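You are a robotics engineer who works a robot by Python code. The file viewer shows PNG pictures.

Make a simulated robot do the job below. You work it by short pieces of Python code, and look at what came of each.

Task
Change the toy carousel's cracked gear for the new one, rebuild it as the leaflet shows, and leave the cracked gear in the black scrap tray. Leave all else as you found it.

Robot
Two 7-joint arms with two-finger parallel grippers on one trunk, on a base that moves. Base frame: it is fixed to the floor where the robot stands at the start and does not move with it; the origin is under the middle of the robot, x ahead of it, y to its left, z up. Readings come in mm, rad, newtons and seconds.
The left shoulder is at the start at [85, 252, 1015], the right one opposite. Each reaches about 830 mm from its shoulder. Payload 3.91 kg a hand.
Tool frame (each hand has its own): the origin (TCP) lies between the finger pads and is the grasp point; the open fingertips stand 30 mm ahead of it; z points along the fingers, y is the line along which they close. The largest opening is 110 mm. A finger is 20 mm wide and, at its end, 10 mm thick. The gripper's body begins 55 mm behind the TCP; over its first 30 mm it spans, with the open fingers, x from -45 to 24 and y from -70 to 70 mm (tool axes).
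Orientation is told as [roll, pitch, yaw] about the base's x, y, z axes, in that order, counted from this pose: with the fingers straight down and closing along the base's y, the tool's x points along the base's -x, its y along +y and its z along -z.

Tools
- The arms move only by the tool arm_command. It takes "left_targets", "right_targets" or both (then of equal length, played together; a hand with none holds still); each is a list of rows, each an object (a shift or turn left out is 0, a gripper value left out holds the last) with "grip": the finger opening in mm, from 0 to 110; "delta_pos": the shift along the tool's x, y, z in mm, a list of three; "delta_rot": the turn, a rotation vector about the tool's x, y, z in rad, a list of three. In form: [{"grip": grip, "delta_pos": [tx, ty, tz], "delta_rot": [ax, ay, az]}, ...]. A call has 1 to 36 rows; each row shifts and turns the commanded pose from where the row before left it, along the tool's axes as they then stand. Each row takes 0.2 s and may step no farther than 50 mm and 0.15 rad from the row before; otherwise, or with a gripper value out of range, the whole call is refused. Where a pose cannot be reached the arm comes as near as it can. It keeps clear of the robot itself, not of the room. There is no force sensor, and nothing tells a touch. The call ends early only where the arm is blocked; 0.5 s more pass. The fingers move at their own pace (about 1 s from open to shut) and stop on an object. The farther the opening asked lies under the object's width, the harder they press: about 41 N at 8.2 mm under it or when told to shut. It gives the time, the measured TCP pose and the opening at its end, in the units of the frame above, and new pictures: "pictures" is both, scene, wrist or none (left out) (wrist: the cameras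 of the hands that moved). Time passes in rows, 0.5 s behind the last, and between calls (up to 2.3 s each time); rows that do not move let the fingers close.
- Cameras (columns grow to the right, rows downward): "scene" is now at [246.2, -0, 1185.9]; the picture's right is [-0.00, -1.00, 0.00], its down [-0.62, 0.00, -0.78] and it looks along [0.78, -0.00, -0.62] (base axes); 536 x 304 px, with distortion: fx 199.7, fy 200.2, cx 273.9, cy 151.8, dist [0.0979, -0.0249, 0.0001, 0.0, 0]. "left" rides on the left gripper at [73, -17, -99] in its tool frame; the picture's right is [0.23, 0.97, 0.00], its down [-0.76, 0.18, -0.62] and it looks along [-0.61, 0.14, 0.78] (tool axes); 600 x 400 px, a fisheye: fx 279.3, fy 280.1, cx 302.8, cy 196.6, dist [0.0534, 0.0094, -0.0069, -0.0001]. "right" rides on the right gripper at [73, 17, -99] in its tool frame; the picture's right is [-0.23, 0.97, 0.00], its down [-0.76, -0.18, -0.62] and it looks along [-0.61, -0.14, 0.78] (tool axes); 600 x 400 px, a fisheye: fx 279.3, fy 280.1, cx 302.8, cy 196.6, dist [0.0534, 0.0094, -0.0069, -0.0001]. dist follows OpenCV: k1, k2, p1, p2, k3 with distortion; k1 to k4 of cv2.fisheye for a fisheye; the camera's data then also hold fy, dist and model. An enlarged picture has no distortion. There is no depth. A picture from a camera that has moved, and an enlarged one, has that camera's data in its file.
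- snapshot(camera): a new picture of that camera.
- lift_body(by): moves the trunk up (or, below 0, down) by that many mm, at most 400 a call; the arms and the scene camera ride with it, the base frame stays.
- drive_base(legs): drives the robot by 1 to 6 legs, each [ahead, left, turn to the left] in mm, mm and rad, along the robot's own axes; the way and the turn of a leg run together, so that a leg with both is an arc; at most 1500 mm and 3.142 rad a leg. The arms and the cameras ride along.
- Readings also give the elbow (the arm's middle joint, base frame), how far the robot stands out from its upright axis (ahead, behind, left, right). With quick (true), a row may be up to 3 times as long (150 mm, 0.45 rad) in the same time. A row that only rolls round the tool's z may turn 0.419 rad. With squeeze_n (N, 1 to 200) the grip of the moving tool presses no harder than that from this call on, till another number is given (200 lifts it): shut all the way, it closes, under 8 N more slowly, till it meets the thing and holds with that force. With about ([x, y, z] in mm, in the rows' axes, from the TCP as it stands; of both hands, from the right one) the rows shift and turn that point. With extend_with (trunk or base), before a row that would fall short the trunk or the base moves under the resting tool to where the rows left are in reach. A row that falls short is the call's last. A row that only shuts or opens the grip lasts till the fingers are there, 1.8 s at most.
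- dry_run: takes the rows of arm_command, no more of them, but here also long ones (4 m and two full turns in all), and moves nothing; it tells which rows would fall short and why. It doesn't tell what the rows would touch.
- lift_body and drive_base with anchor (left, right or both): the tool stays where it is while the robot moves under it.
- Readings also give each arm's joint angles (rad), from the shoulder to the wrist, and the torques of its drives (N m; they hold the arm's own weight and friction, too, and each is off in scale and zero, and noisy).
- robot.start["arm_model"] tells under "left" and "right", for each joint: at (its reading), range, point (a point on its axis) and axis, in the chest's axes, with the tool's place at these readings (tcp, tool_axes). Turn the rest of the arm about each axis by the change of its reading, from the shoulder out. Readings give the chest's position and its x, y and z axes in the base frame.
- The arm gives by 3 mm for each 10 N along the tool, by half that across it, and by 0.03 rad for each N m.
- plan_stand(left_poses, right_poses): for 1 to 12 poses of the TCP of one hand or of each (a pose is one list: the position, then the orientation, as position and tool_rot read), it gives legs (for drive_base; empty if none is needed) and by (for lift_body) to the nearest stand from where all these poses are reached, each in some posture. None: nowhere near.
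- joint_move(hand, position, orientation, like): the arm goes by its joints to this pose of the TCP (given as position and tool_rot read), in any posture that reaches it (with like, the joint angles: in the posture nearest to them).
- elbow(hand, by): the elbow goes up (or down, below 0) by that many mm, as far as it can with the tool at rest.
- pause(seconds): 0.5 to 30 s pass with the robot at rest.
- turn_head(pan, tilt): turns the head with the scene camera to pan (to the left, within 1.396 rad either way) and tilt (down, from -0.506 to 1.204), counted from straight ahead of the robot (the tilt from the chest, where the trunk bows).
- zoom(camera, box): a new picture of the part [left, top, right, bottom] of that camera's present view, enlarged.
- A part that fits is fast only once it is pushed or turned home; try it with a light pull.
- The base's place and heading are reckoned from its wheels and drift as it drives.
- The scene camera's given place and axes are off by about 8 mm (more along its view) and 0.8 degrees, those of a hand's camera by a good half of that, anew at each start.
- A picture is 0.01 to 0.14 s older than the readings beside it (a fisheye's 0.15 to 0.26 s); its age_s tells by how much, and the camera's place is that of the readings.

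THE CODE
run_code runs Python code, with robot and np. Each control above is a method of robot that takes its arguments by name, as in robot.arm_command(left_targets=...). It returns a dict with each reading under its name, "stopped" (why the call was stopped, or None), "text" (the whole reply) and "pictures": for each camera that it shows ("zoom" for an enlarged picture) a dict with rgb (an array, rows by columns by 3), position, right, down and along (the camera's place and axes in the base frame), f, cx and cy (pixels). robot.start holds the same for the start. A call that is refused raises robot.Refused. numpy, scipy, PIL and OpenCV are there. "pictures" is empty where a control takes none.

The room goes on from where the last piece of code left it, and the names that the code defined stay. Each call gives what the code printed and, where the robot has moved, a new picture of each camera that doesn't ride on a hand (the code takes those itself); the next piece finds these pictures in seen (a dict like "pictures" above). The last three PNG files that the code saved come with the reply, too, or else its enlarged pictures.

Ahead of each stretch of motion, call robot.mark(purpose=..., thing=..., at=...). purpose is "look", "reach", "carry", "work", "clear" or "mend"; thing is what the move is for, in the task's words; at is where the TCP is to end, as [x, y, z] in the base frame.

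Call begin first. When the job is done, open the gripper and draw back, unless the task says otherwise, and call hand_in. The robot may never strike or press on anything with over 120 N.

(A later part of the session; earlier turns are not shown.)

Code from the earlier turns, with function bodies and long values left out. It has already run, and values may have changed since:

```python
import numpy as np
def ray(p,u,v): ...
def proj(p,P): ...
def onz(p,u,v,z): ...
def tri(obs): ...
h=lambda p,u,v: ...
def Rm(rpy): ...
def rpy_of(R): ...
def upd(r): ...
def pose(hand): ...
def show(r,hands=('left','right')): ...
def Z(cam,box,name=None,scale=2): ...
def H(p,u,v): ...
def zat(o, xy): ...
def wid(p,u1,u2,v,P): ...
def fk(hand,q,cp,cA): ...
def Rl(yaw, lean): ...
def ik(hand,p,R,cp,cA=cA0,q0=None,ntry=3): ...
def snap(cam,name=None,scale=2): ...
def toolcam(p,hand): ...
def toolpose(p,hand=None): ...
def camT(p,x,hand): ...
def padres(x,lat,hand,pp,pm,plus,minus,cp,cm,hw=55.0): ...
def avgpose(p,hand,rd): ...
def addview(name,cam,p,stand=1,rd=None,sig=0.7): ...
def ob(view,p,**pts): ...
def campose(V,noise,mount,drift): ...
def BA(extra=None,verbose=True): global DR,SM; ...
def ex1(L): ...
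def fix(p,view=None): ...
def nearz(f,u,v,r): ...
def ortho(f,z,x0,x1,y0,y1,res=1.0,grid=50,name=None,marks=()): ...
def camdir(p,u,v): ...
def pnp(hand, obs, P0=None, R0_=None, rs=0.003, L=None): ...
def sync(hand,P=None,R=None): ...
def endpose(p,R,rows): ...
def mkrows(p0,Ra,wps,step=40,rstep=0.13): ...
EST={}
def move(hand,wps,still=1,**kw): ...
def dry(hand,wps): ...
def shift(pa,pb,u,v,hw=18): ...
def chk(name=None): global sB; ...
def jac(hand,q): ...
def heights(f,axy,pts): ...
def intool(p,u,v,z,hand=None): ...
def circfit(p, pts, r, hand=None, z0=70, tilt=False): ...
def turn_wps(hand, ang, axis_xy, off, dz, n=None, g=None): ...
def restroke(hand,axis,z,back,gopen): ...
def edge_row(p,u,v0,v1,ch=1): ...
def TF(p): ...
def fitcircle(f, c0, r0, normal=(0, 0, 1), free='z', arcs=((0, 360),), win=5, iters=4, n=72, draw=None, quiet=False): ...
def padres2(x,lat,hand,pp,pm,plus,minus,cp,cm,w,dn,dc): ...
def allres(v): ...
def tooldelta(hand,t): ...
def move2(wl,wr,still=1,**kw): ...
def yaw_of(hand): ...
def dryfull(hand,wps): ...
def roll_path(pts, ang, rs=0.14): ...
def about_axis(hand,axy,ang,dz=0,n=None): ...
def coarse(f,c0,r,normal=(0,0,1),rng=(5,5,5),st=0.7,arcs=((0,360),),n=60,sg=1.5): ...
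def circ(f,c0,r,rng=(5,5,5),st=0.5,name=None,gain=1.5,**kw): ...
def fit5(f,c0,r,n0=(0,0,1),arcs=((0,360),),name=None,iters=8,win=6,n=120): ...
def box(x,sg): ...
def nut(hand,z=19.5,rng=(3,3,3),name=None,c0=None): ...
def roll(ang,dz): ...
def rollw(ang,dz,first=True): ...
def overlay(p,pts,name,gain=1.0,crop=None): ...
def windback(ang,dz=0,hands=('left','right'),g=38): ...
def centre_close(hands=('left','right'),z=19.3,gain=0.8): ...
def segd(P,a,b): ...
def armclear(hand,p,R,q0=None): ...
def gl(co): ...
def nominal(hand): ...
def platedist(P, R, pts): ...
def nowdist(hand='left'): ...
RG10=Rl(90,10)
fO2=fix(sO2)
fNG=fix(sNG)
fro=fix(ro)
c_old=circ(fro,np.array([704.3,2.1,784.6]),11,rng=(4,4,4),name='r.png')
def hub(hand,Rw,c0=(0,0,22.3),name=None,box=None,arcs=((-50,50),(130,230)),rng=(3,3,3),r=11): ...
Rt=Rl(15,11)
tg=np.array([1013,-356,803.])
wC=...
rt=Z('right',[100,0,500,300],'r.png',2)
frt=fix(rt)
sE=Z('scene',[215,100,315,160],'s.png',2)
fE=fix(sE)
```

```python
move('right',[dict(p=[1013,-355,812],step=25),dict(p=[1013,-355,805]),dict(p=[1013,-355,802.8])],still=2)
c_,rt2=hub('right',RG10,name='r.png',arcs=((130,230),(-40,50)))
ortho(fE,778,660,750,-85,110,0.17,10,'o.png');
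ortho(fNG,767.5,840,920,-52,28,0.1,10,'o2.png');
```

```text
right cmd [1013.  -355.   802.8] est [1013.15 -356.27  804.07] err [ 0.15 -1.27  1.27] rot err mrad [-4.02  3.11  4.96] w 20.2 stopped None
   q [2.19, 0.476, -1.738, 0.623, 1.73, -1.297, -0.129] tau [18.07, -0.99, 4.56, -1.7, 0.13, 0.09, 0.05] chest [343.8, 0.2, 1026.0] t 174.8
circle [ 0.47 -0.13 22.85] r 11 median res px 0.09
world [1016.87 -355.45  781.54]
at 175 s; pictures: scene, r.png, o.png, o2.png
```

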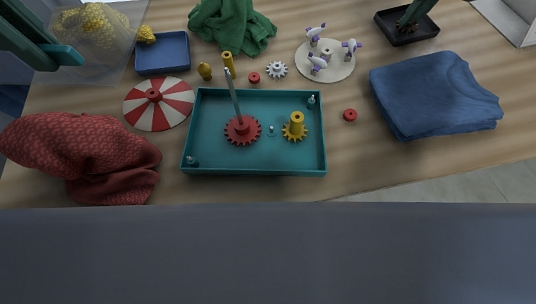

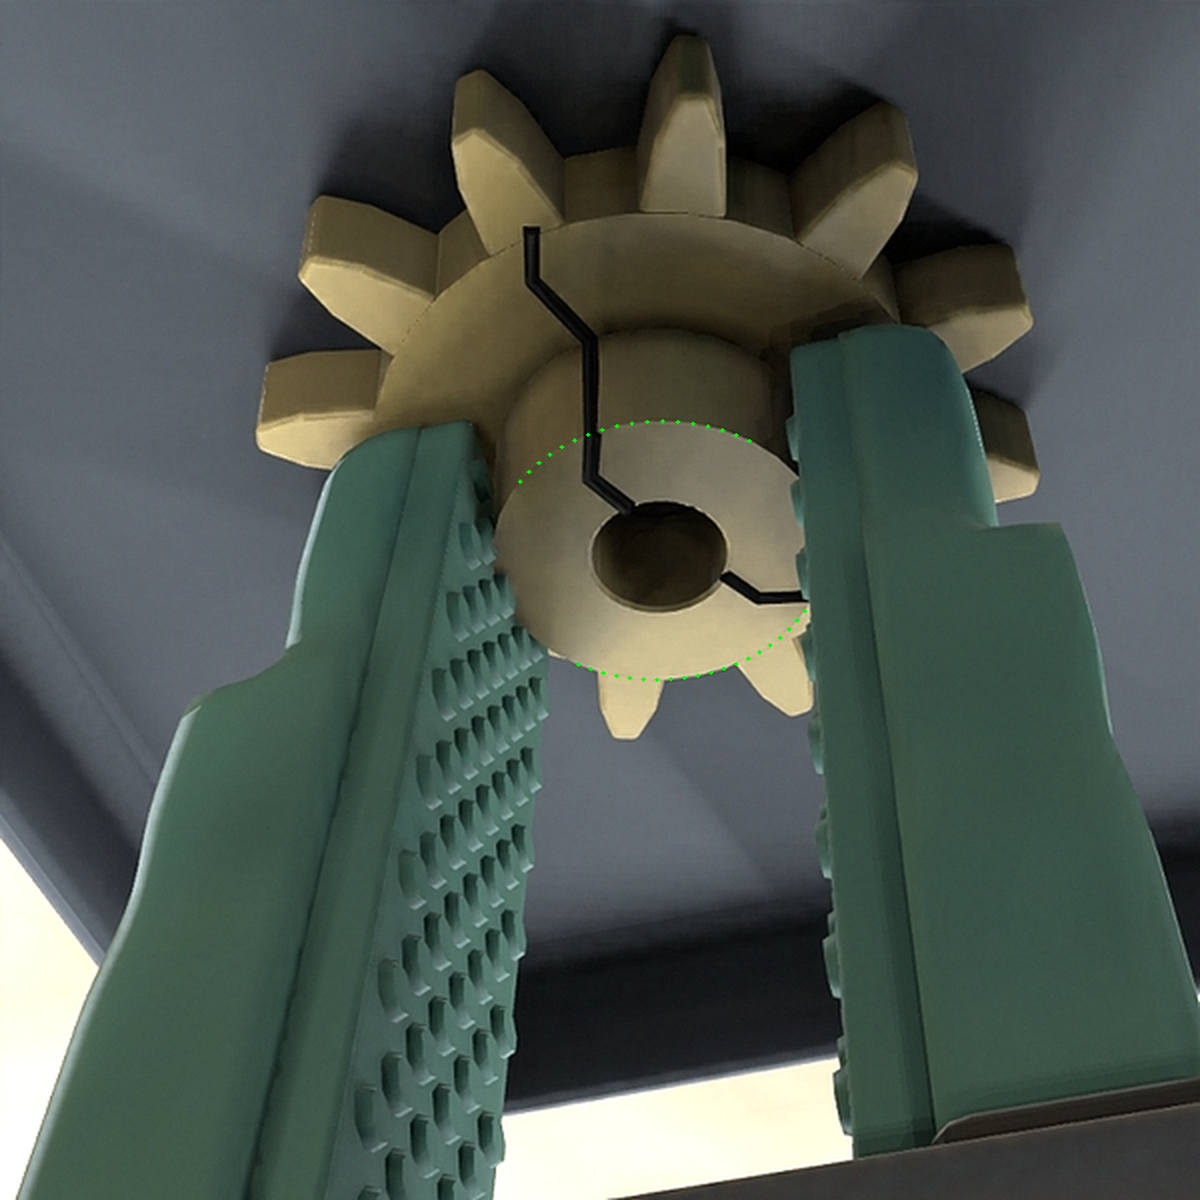

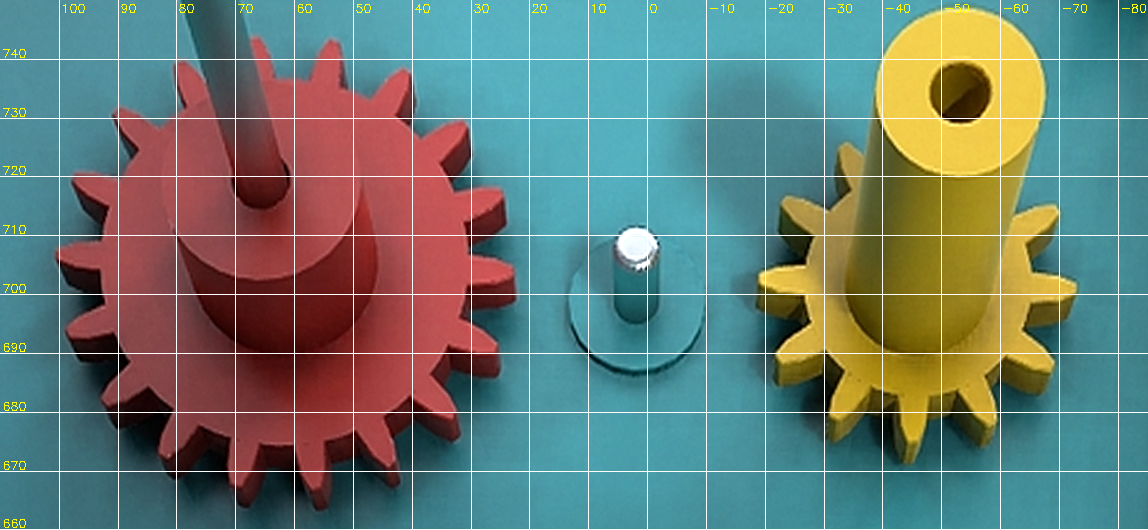

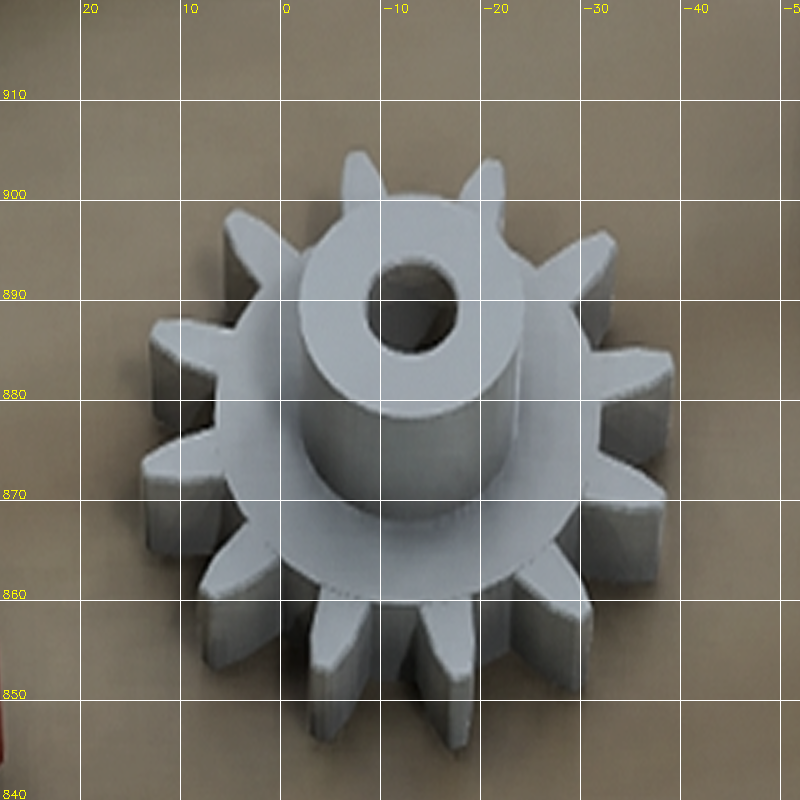

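```python
RN=Rl(88.25,10)
robot.mark(purpose='clear',thing='cracked gear',at=[1005,-352,840])
move('right',[dict(d=[0,0,-0.7]),dict(g=34),dict(d=[-2,0,12]),dict(d=[-6,2,25])],still=0)
robot.mark(purpose='reach',thing='new gear',at=[879,-16.5,799.5])
wD=[dict(p=[985,-315,872],R=Rl(23,10.5),step=45,rstep=.145),dict(p=[888,-55,880],R=Rl(84,10),step=45,rstep=.145),dict(p=[880,-24,860],R=RN,step=40),dict(p=[879,-17,830],step=20)]
dryfull('right',wD)
move('right',wD,still=3)
rn=Z('right',[215,40,385,210],None,2);frn=fix(rn)
c_new=circ(frn,np.array([879,-12.5,777.5]),11,rng=(4,4,4),name='r.png')
sT=Z('scene',[360,0,450,56],'s.png',2)
```

```text
right cmd [1005.  -353.   839.1] est [1004.66 -352.86  839.73] err [-0.34  0.14  0.63] rot err mrad [-4.98  0.71  3.01] w 34.3 stopped None
   q [2.257, 0.529, -1.761, 0.74, 1.735, -1.332, -0.065] tau [18.6, -1.11, 5.98, -2.44, 0.15, 0.09, -0.03] chest [346.1, 0.3, 1028.6] t 176.3
13 every row is in reach
right cmd [879. -17. 830.] est [877.51 -18.17 829.33] err [-1.49 -1.17 -0.67] rot err mrad [-0.98 -0.08  4.14] w 34.3 stopped None
   q [2.258, 0.225, -1.702, 1.257, 1.768, -1.337, -0.534] tau [18.21, 0.48, 7.53, -1.72, 0.15, 0.11, -0.02] chest [344.1, 0.3, 1027.5] t 179.5
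circle [879.5  -12.42 777.5 ] r 11 median res px 0.01
at 180 s; pictures: scene, r.png, s.png
```

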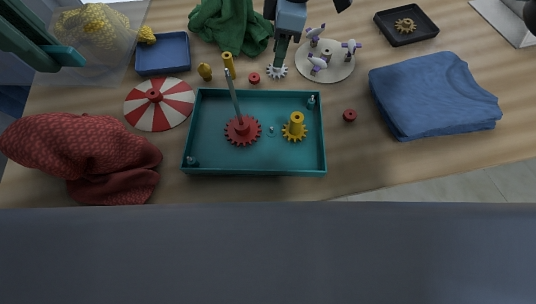

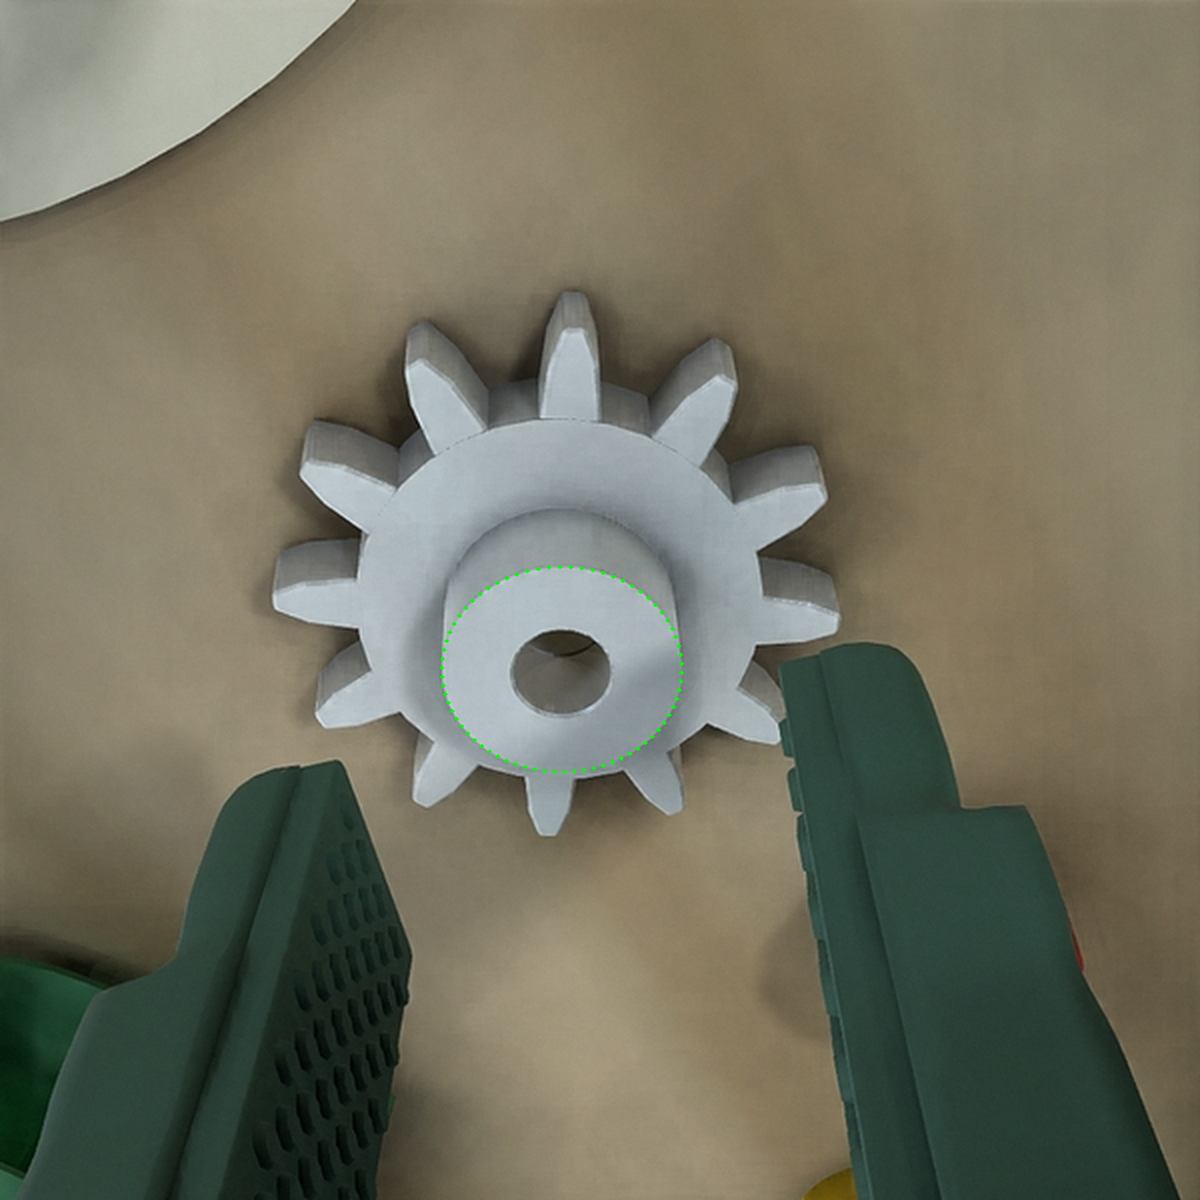

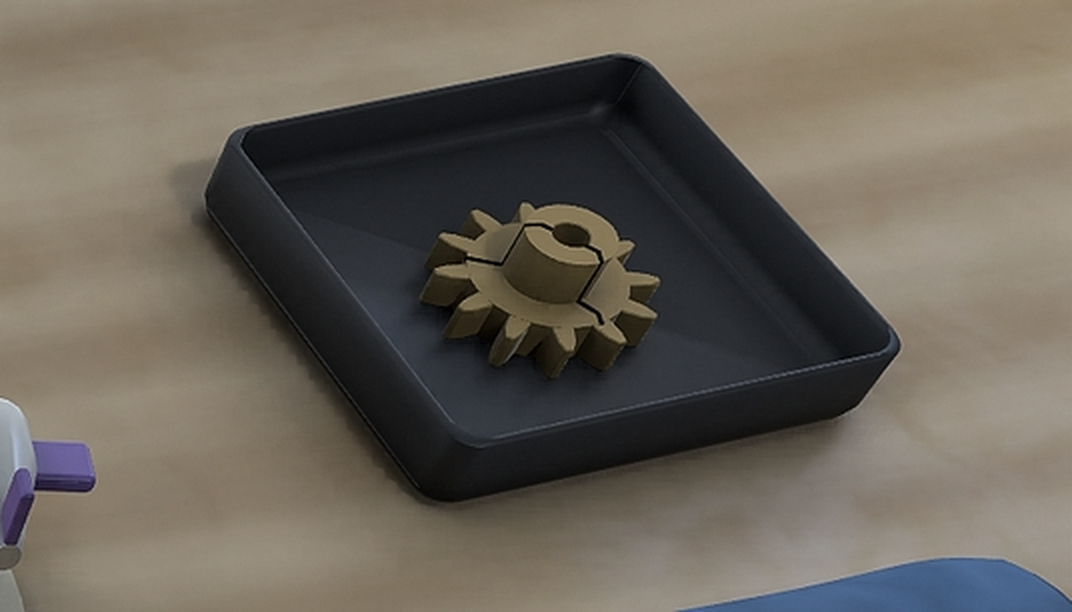

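```python
move('right',[dict(p=[880.7,-15.3,812]),dict(p=[880.7,-15.3,800])],still=3)
c_,rn2=hub('right',RN,name='r.png',arcs=((0,360),))
```

```text
right cmd [880.7 -15.3 800. ] est [879.89 -17.   799.88] err [-0.81 -1.7  -0.12] rot err mrad [-0.78  0.71  4.22] w 34.3 stopped None
   q [2.208, 0.213, -1.712, 1.234, 1.733, -1.304, -0.546] tau [17.9, -0.43, 7.7, -1.56, 0.14, 0.13, 0.02] chest [344.1, 0.3, 1027.5] t 180.6
circle [-0.38  1.07 23.16] r 11 median res px 0.14
world [878.91 -12.6  777.14]
at 181 s; pictures: scene, r.png
```

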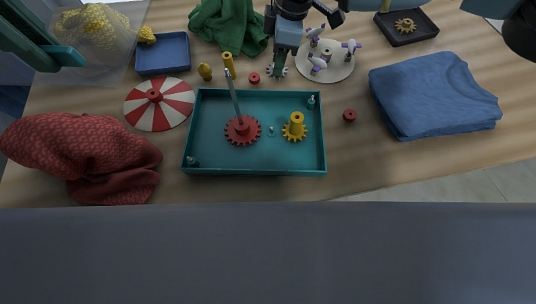

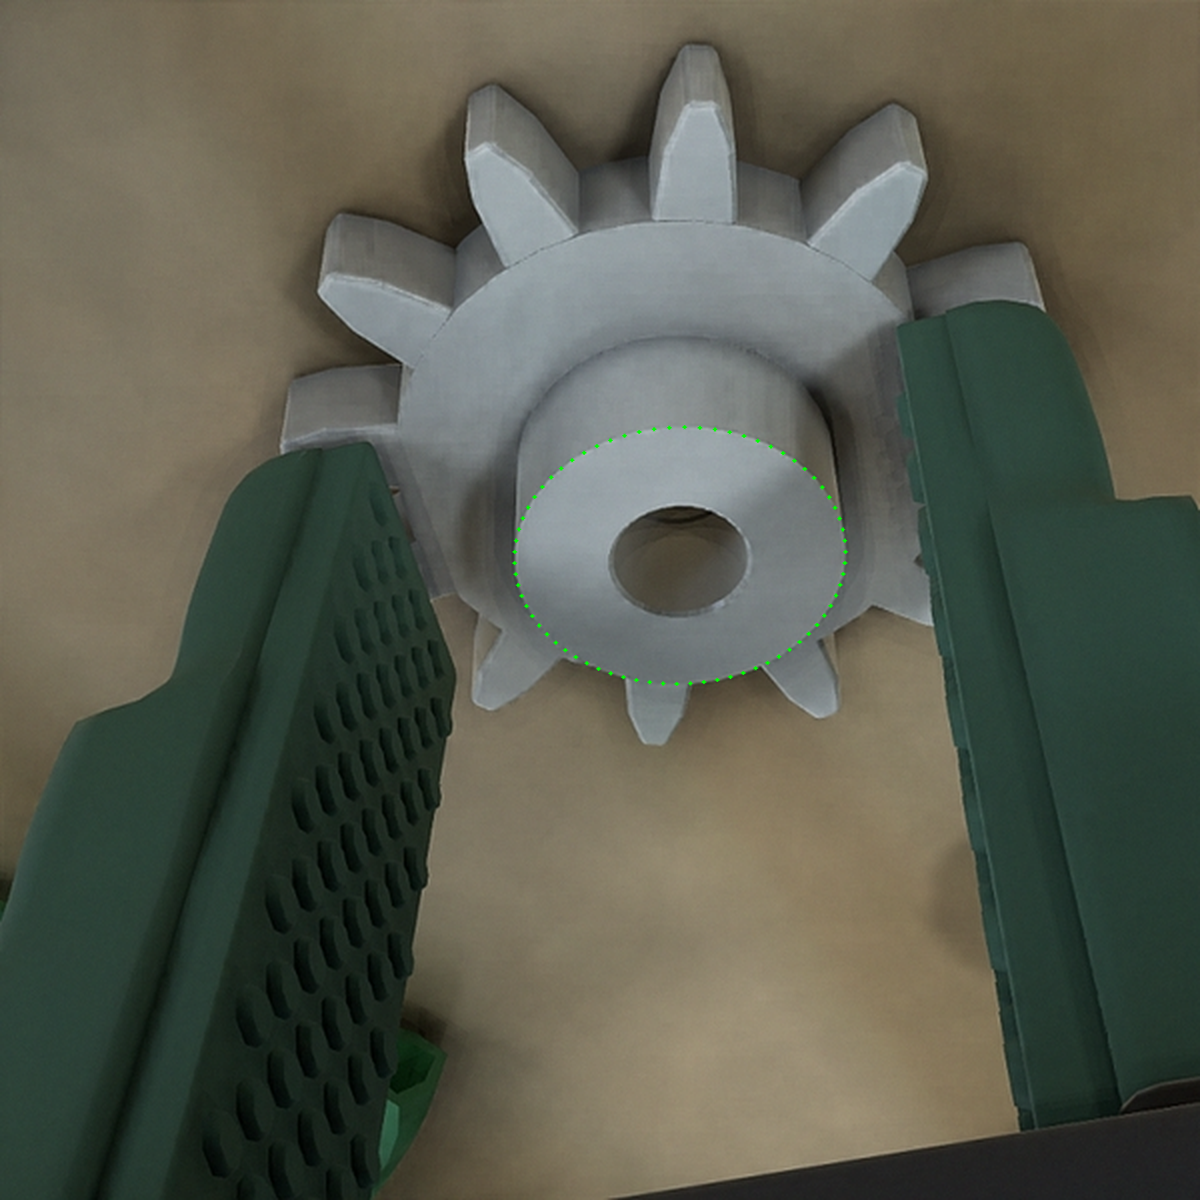

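```python
move('right',[dict(d=[-0.9,0.2,-0.7],g=27),dict(g=0)],still=1)
robot.mark(purpose='carry',thing='new gear',at=[703.7,-1.6,809.8])
move('right',[dict(d=[0,0,8]),dict(d=[-3,0,27],step=30),dict(p=[850,-12,868],step=45),dict(p=[730,-3,875],R=RG10,step=45),dict(p=[707,-1,862],step=30),dict(p=[704.5,-1,836],step=15)],still=3)
NEW_T,rn3=hub('right',RG10,name='r.png',arcs=((130,230),(-40,50)))
sI=Z('scene',[245,105,299,150],'s.png',2);fI=fix(sI)
```

```text
right cmd [879.8 -15.1 799.3] est [880.04 -16.82 799.51] err [ 0.24 -1.72  0.21] rot err mrad [-1.73  0.34  4.55] w 20.6 stopped None
   q [2.206, 0.215, -1.714, 1.239, 1.73, -1.302, -0.543] tau [17.84, -0.39, 7.42, -1.46, 0.11, 0.1, -0.01] chest [344.1, 0.3, 1027.5] t 181.5
right cmd [704.5  -1.  836. ] est [704.7    0.06 835.61] err [ 0.2   1.06 -0.39] rot err mrad [ 0.03  5.91 -2.96] w 20.6 stopped None
   q [2.337, 0.347, -1.728, 1.953, 1.677, -1.248, 0.021] tau [14.97, 0.0, 8.21, -1.81, 0.11, 0.12, -0.07] chest [344.6, 0.4, 1030.0] t 184.0
circle [-0.16 -0.01 21.79] r 11 median res px 0.21
world [704.59   4.   814.17]
at 184 s; pictures: scene, r.png, s.png
```

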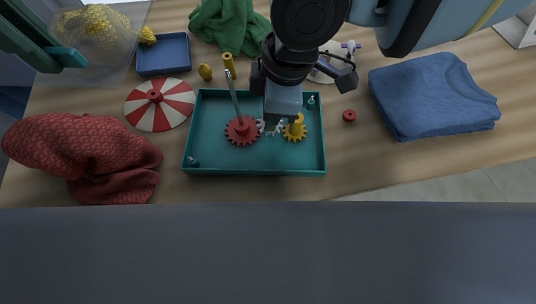

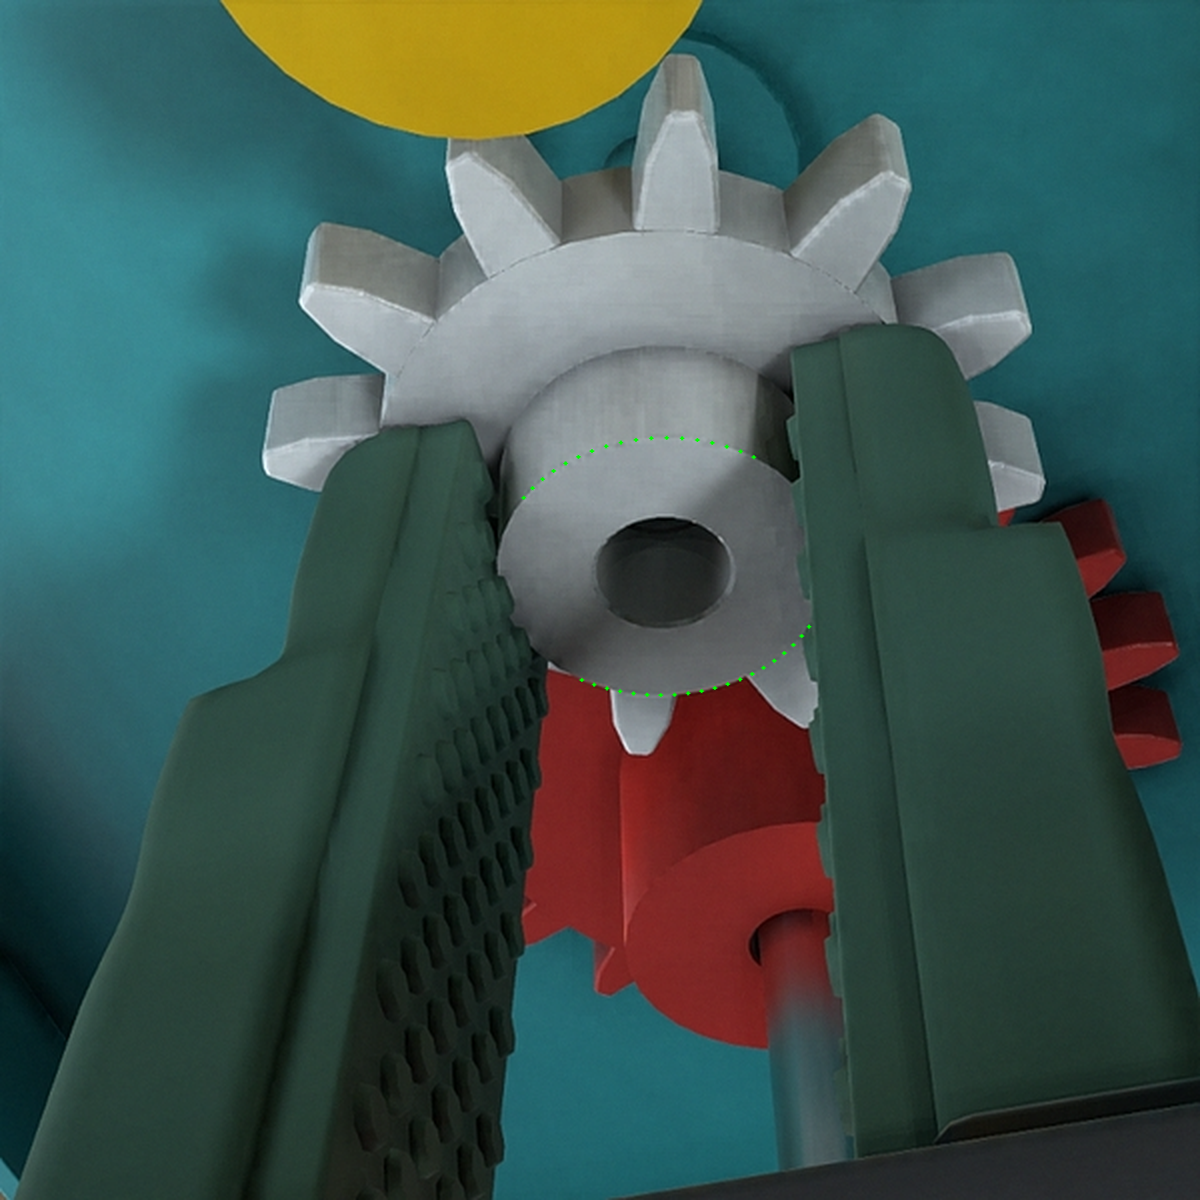

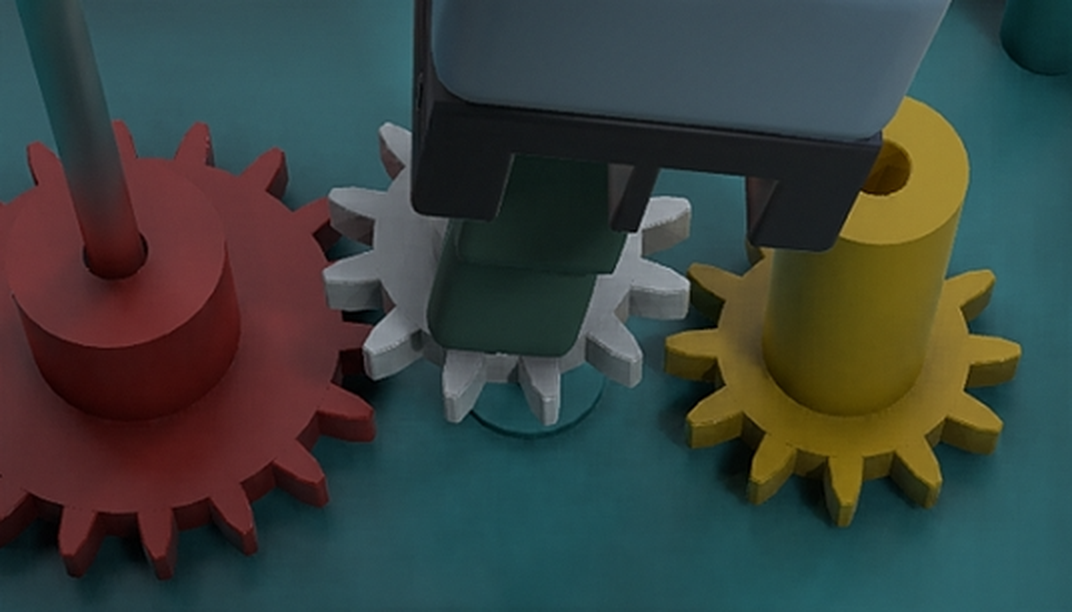

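```python
def refs(f,name=None):
    d=[]
    k1=coarse(f,np.array([702.5,-46.3,826.]),12.5,(0,0,1),(4,4,4),0.5,((0,360),));k1,r1=fitcircle(f,k1,12.5,win=3,draw=d)
    if name: overlay(f,d,name,1.5)
    return k1
rr_=Z('right',[200,0,400,200],None,2);f_now=fix(rr_)
k_ref=refs(fro);k_now=refs(f_now,'r.png')
print('old hub rel knob',c_old-k_ref)
pin_now=k_now+(c_old-k_ref);hub_now=EST['right'][0]+EST['right'][1]@NEW_T
fn3=fix(rn3);hub_now2=circ(fn3,hub_now,11,rng=(2,2,2),arcs=((40,140),(230,320)))
print('seated hub top',pin_now,'held hub top',hub_now,hub_now2)
```

```text
circle [701.61 -46.   825.62] r 12.5 median res px 0.18
circle [701.8  -46.67 825.26] r 12.5 median res px 0.1
old hub rel knob [  1.75  48.04 -37.85]
circle [704.59   4.09 814.06] r 11 median res px 0.15
seated hub top [703.56   1.37 787.41] held hub top [704.59   4.   814.17] [704.59   4.09 814.06]
at 184 s; pictures: r.png
```

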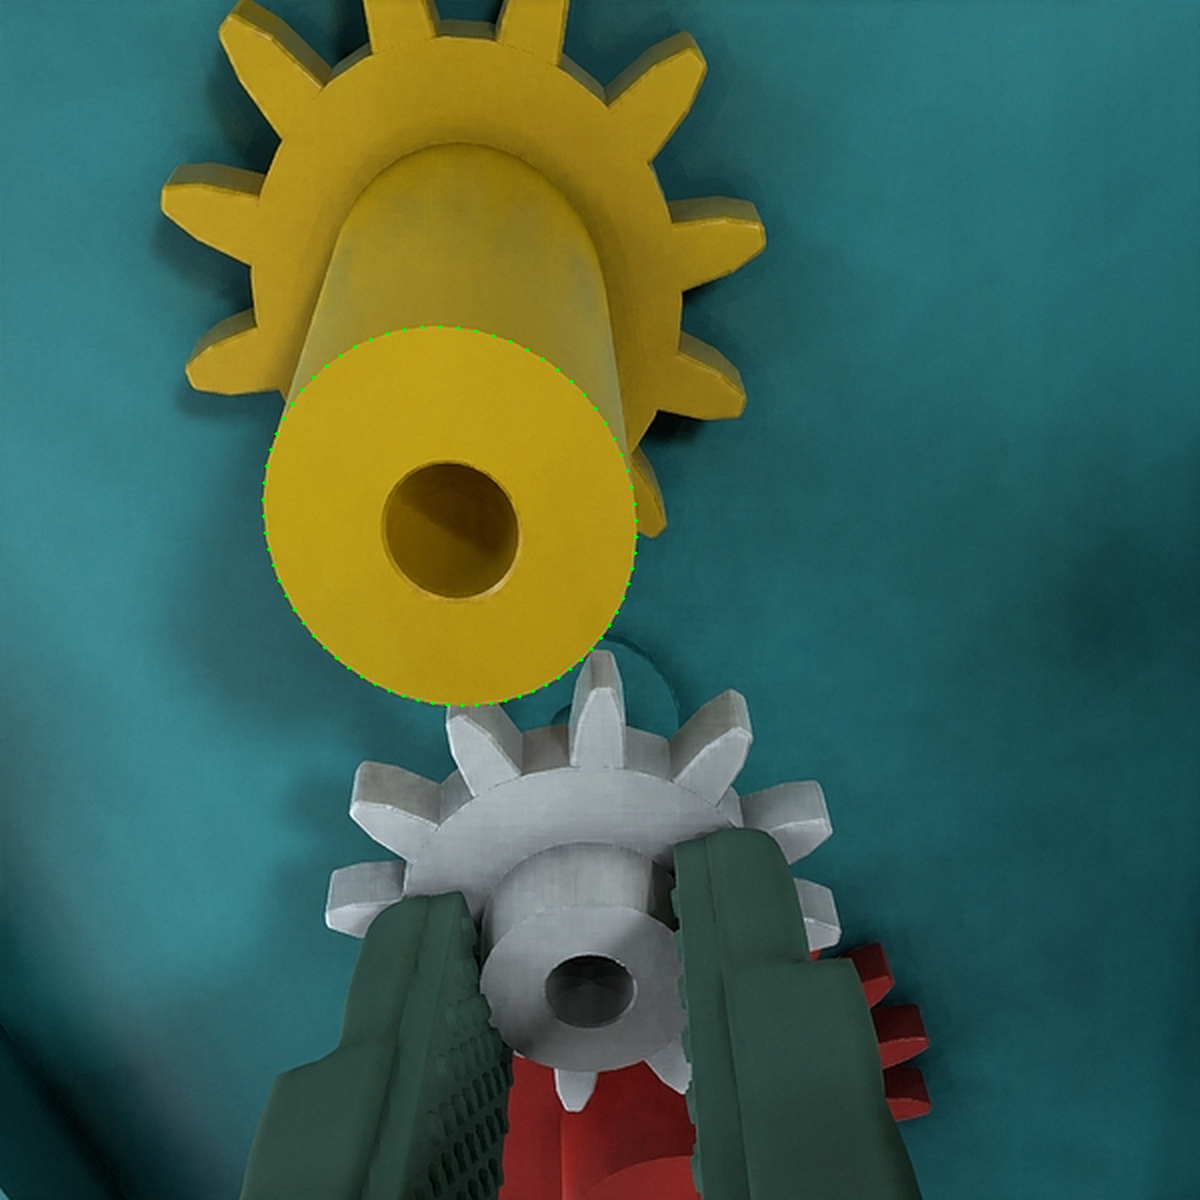

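```python
move('right',[dict(d=[-0.8,-2.0,-4]),dict(d=[0,0,-3.5])],still=3)
def gearoff(name=None):
    f_=fix(Z('right',[200,0,400,200],None,2));k_=refs(f_,name)
    h_=circ(f_,EST['right'][0]+EST['right'][1]@NEW_T,11,rng=(2,2,2),arcs=((40,140),(230,320)))
    o_=k_+(c_old-k_ref)-h_;print('to go',o_);return o_
go=gearoff('r.png')
```

```text
right cmd [703.7  -3.  828.5] est [703.5   -1.99 828.97] err [-0.2   1.01  0.47] rot err mrad [-0.96  5.99 -2.07] w 20.6 stopped None
   q [2.327, 0.356, -1.737, 1.963, 1.66, -1.239, 0.023] tau [14.27, 0.8, 8.38, -1.99, 0.11, 0.16, 0.01] chest [344.6, 0.4, 1030.0] t 185.1
circle [701.54 -45.35 825.44] r 12.5 median res px 0.18
circle [703.44   2.05 807.39] r 11 median res px 0.13
to go [ -0.15   0.64 -19.8 ]
at 185 s; pictures: scene, r.png
```

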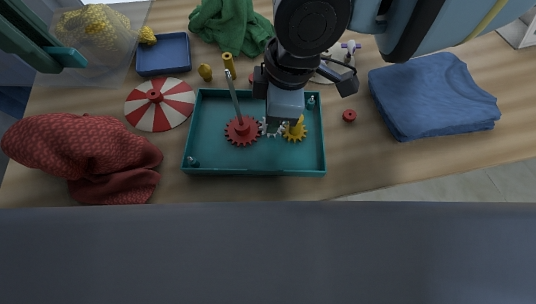

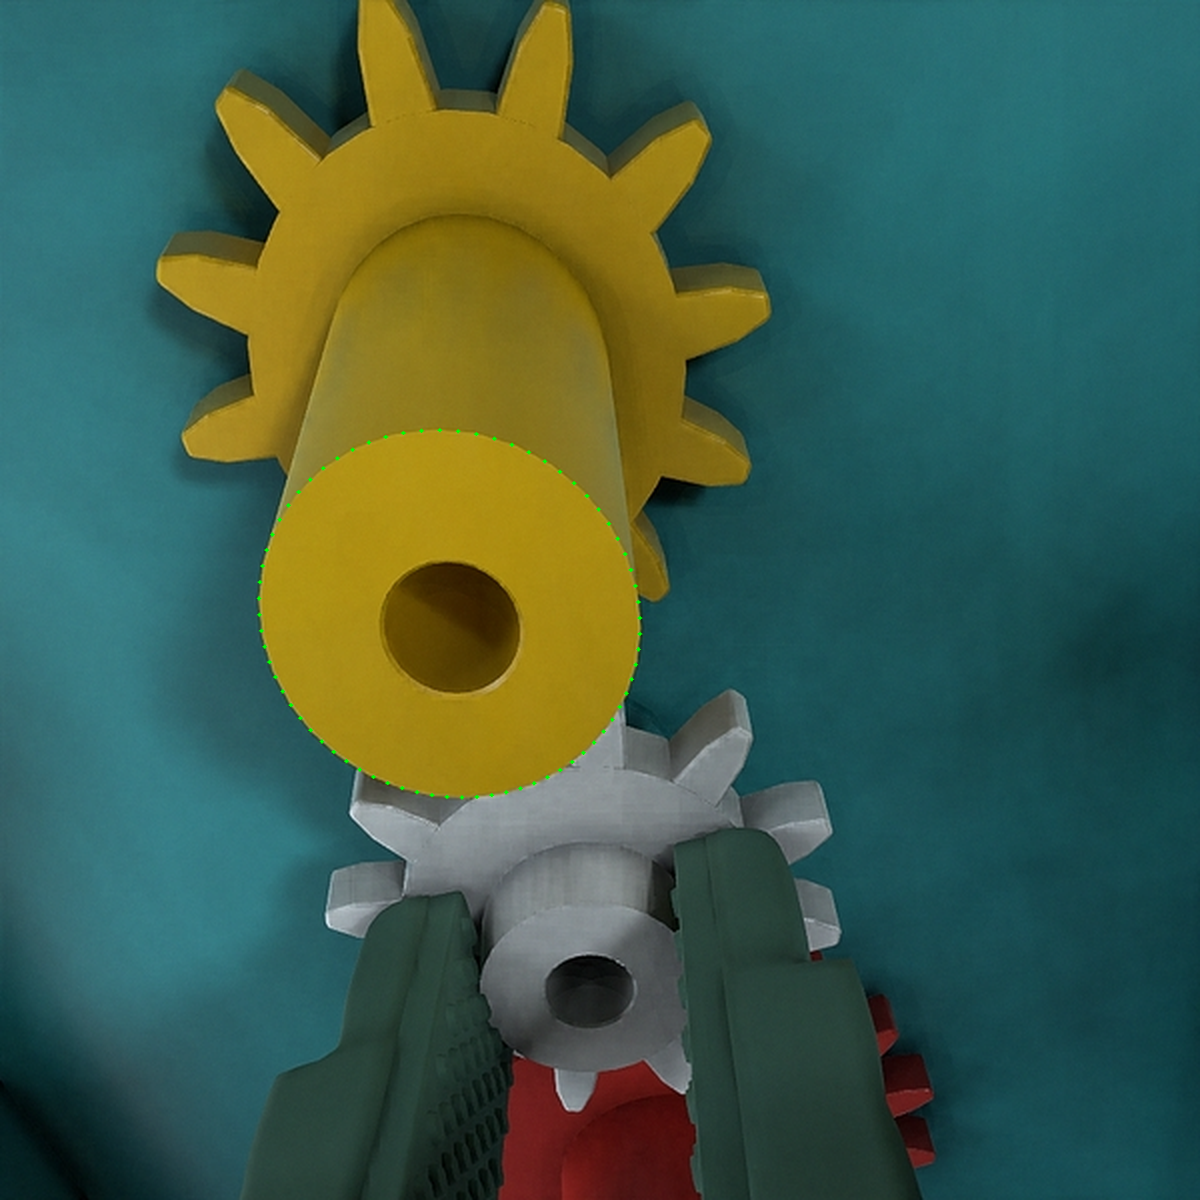

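```python
move('right',[dict(d=[-0.1,0.7,-3]),dict(d=[0,0.3,-3.5]),dict(d=[0,0.1,-3.5])],still=3)
go=gearoff('r.png')
sI=Z('scene',[245,105,299,150],'s.png',2);fI=fix(sI)
```

```text
right cmd [703.6  -1.9 818.5] est [703.68  -2.72 817.85] err [ 0.08 -0.82 -0.65] rot err mrad [-1.27  5.66 -3.61] w 20.6 stopped None
   q [2.328, 0.351, -1.766, 1.963, 1.649, -1.213, 0.024] tau [13.99, -0.19, 7.95, -1.74, 0.0, 0.06, -0.01] chest [344.5, 0.8, 1028.7] t 186.4
circle [701.45 -46.25 824.69] r 12.5 median res px 0.17
circle [703.57   1.22 796.35] r 11 median res px 0.15
to go [-0.37  0.57 -9.51]
at 186 s; pictures: scene, r.png, s.png
```

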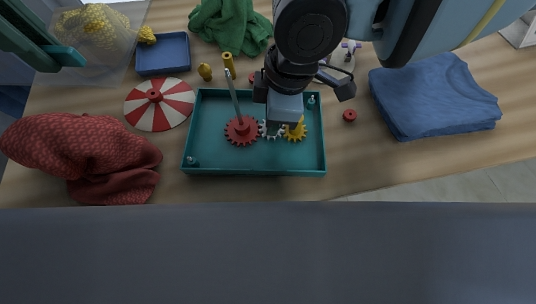

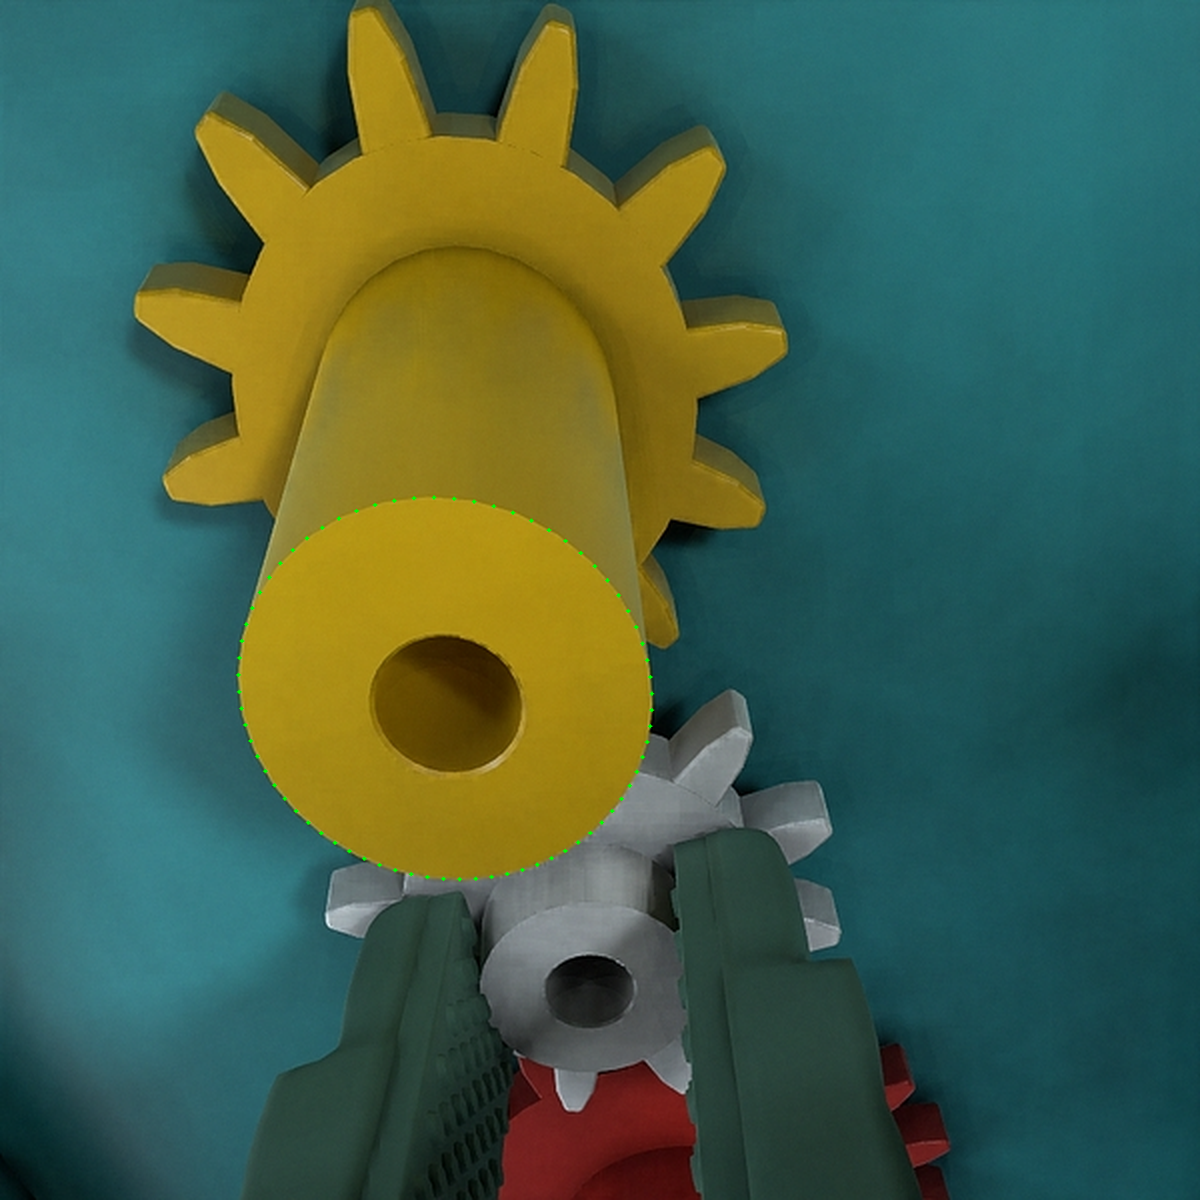

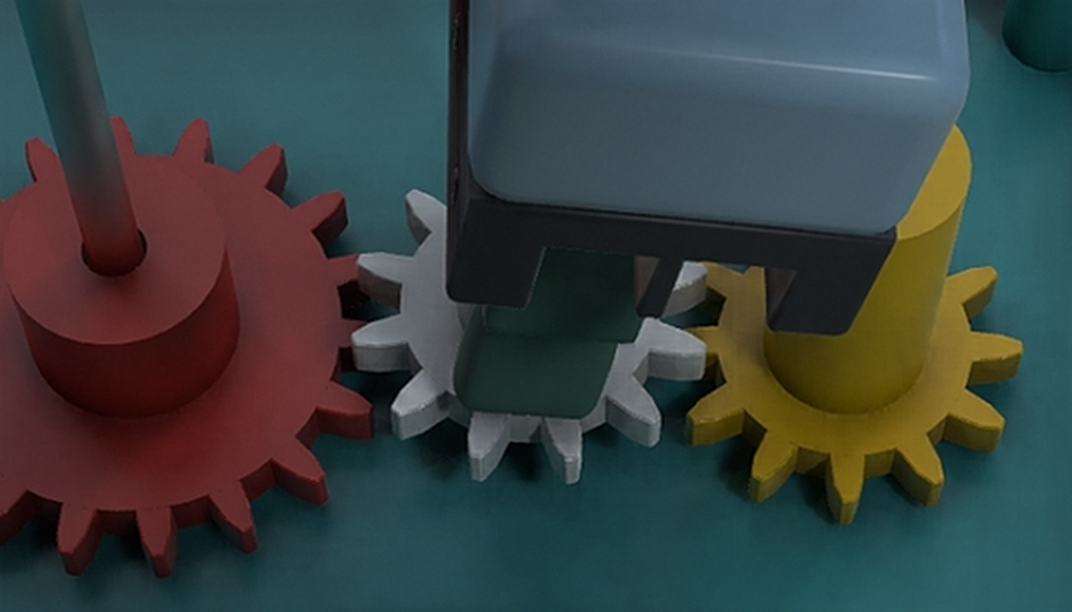

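```python
move('right',[dict(d=[-0.2,0.4,-3.5]),dict(d=[0,0.1,-3.5]),dict(d=[0,0,-3.2])],still=3)
f_=fix(Z('right',[200,0,400,200],None,2));k_=refs(f_,None)
c_,rn5=hub('right',RG10,c0=NEW_T,name='r.png',arcs=((130,230),(0,50)))
print(k_+(c_old-k_ref)-(EST['right'][0]+EST['right'][1]@NEW_T))
sI=Z('scene',[245,105,299,150],'s.png',2);fI=fix(sI)
```

```text
right cmd [703.4  -1.4 808.3] est [703.75  -1.57 809.05] err [ 0.35 -0.17  0.75] rot err mrad [-1.24  5.64 -3.87] w 20.6 stopped None
   q [2.313, 0.347, -1.777, 1.96, 1.628, -1.203, 0.03] tau [13.04, 0.04, 7.21, -1.62, -0.06, 0.18, 0.02] chest [344.3, 0.7, 1028.7] t 187.7
circle [701.62 -45.67 825.09] r 12.5 median res px 0.11
circle [-0.06  0.   21.63] r 11 median res px 0.21
world [703.65   2.22 787.76]
[-0.28  0.02 -0.37]
at 188 s; pictures: scene, r.png, s.png
```

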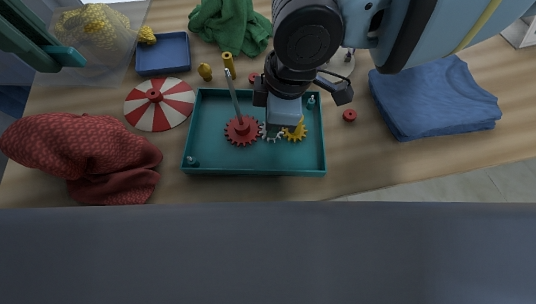

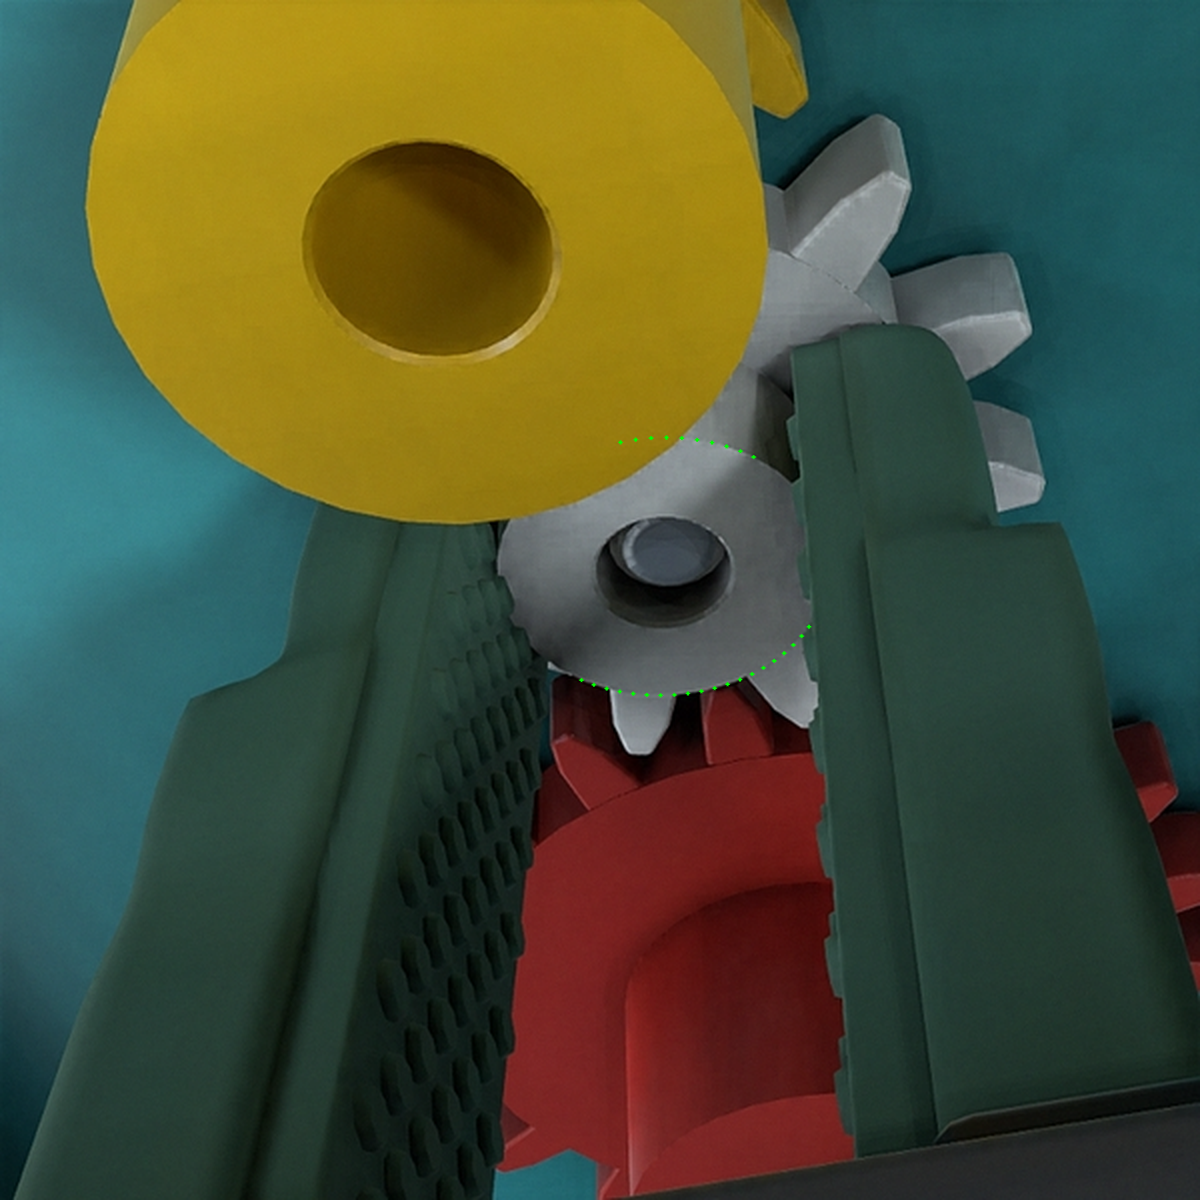

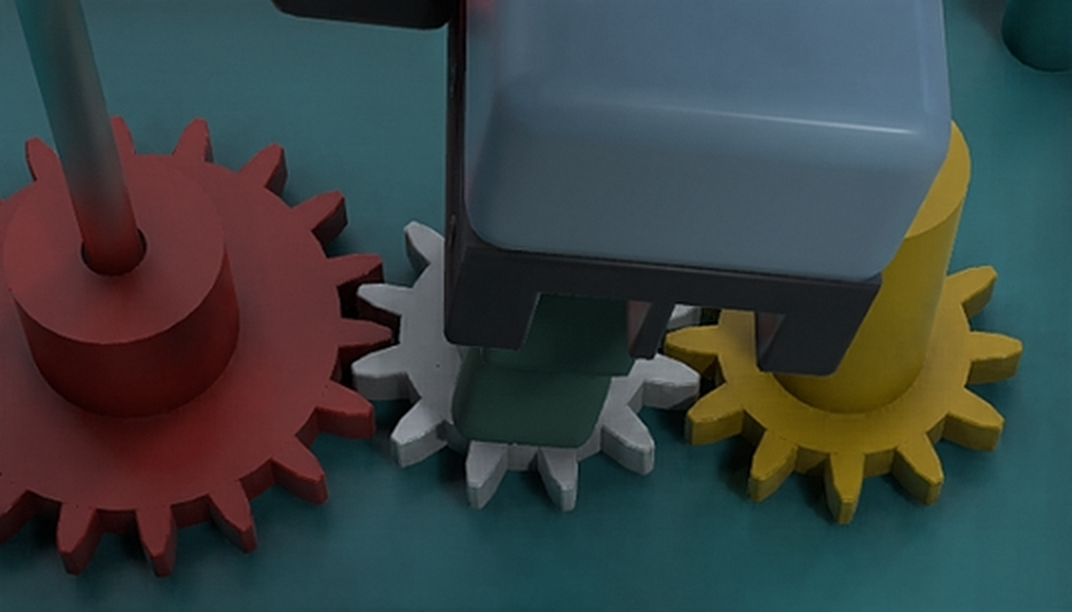

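```python
robot.mark(purpose='work',thing='new gear',at=[703.5,-1.5,808])
move('right',[dict(d=[0,0,-1.3])],still=1)
robot.mark(purpose='clear',thing='new gear',at=[740,-275,875])
wE=[dict(g=34),dict(d=[0,0,12]),dict(d=[0,-3,30],step=30),dict(p=[707,-20,878],step=35),dict(p=[715,-110,890],R=Rl(105,7),step=46,rstep=.145),dict(p=[740,-275,875],R=Rl(165,0),step=46,rstep=.145)]
dryfull('right',wE)
move('right',wE,still=1)
sI=Z('scene',[215,100,315,160],'s.png',2);fI=fix(sI)
print(circ(fI,np.array([703.5,2,787.6]),11,rng=(3,3,1),free=''),circ(fO2,np.array([703.5,2,787.6]),11,rng=(3,3,1),free=''))
```

```text
right cmd [703.4  -1.4 807. ] est [703.71  -1.6  809.04] err [ 0.31 -0.2   2.04] rot err mrad [-0.96  3.98 -4.05] w 20.6 stopped None
   q [2.313, 0.347, -1.777, 1.96, 1.627, -1.203, 0.03] tau [11.83, 0.15, 5.58, -1.53, -0.02, 0.17, -0.01] chest [344.0, 0.6, 1028.8] t 188.2
15 every row is in reach
right cmd [ 740. -275.  875.] est [ 740.85 -275.51  874.12] err [ 0.85 -0.51 -0.88] rot err mrad [-2.98  6.4  -0.99] w 34.2 stopped None
   q [2.363, 1.028, -1.649, 2.051, 1.695, -1.602, -1.857] tau [12.66, -1.23, 8.24, -1.33, 0.12, -0.18, 0.09] chest [344.6, 0.3, 1029.5] t 192.1
circle [703.73   2.09 787.1 ] r 11 median res px 0.06
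circle [703.62   2.04 787.6 ] r 11 median res px 0.12
[703.73   2.09 787.1 ] [703.62   2.04 787.6 ]
at 192 s; pictures: scene, s.png
```

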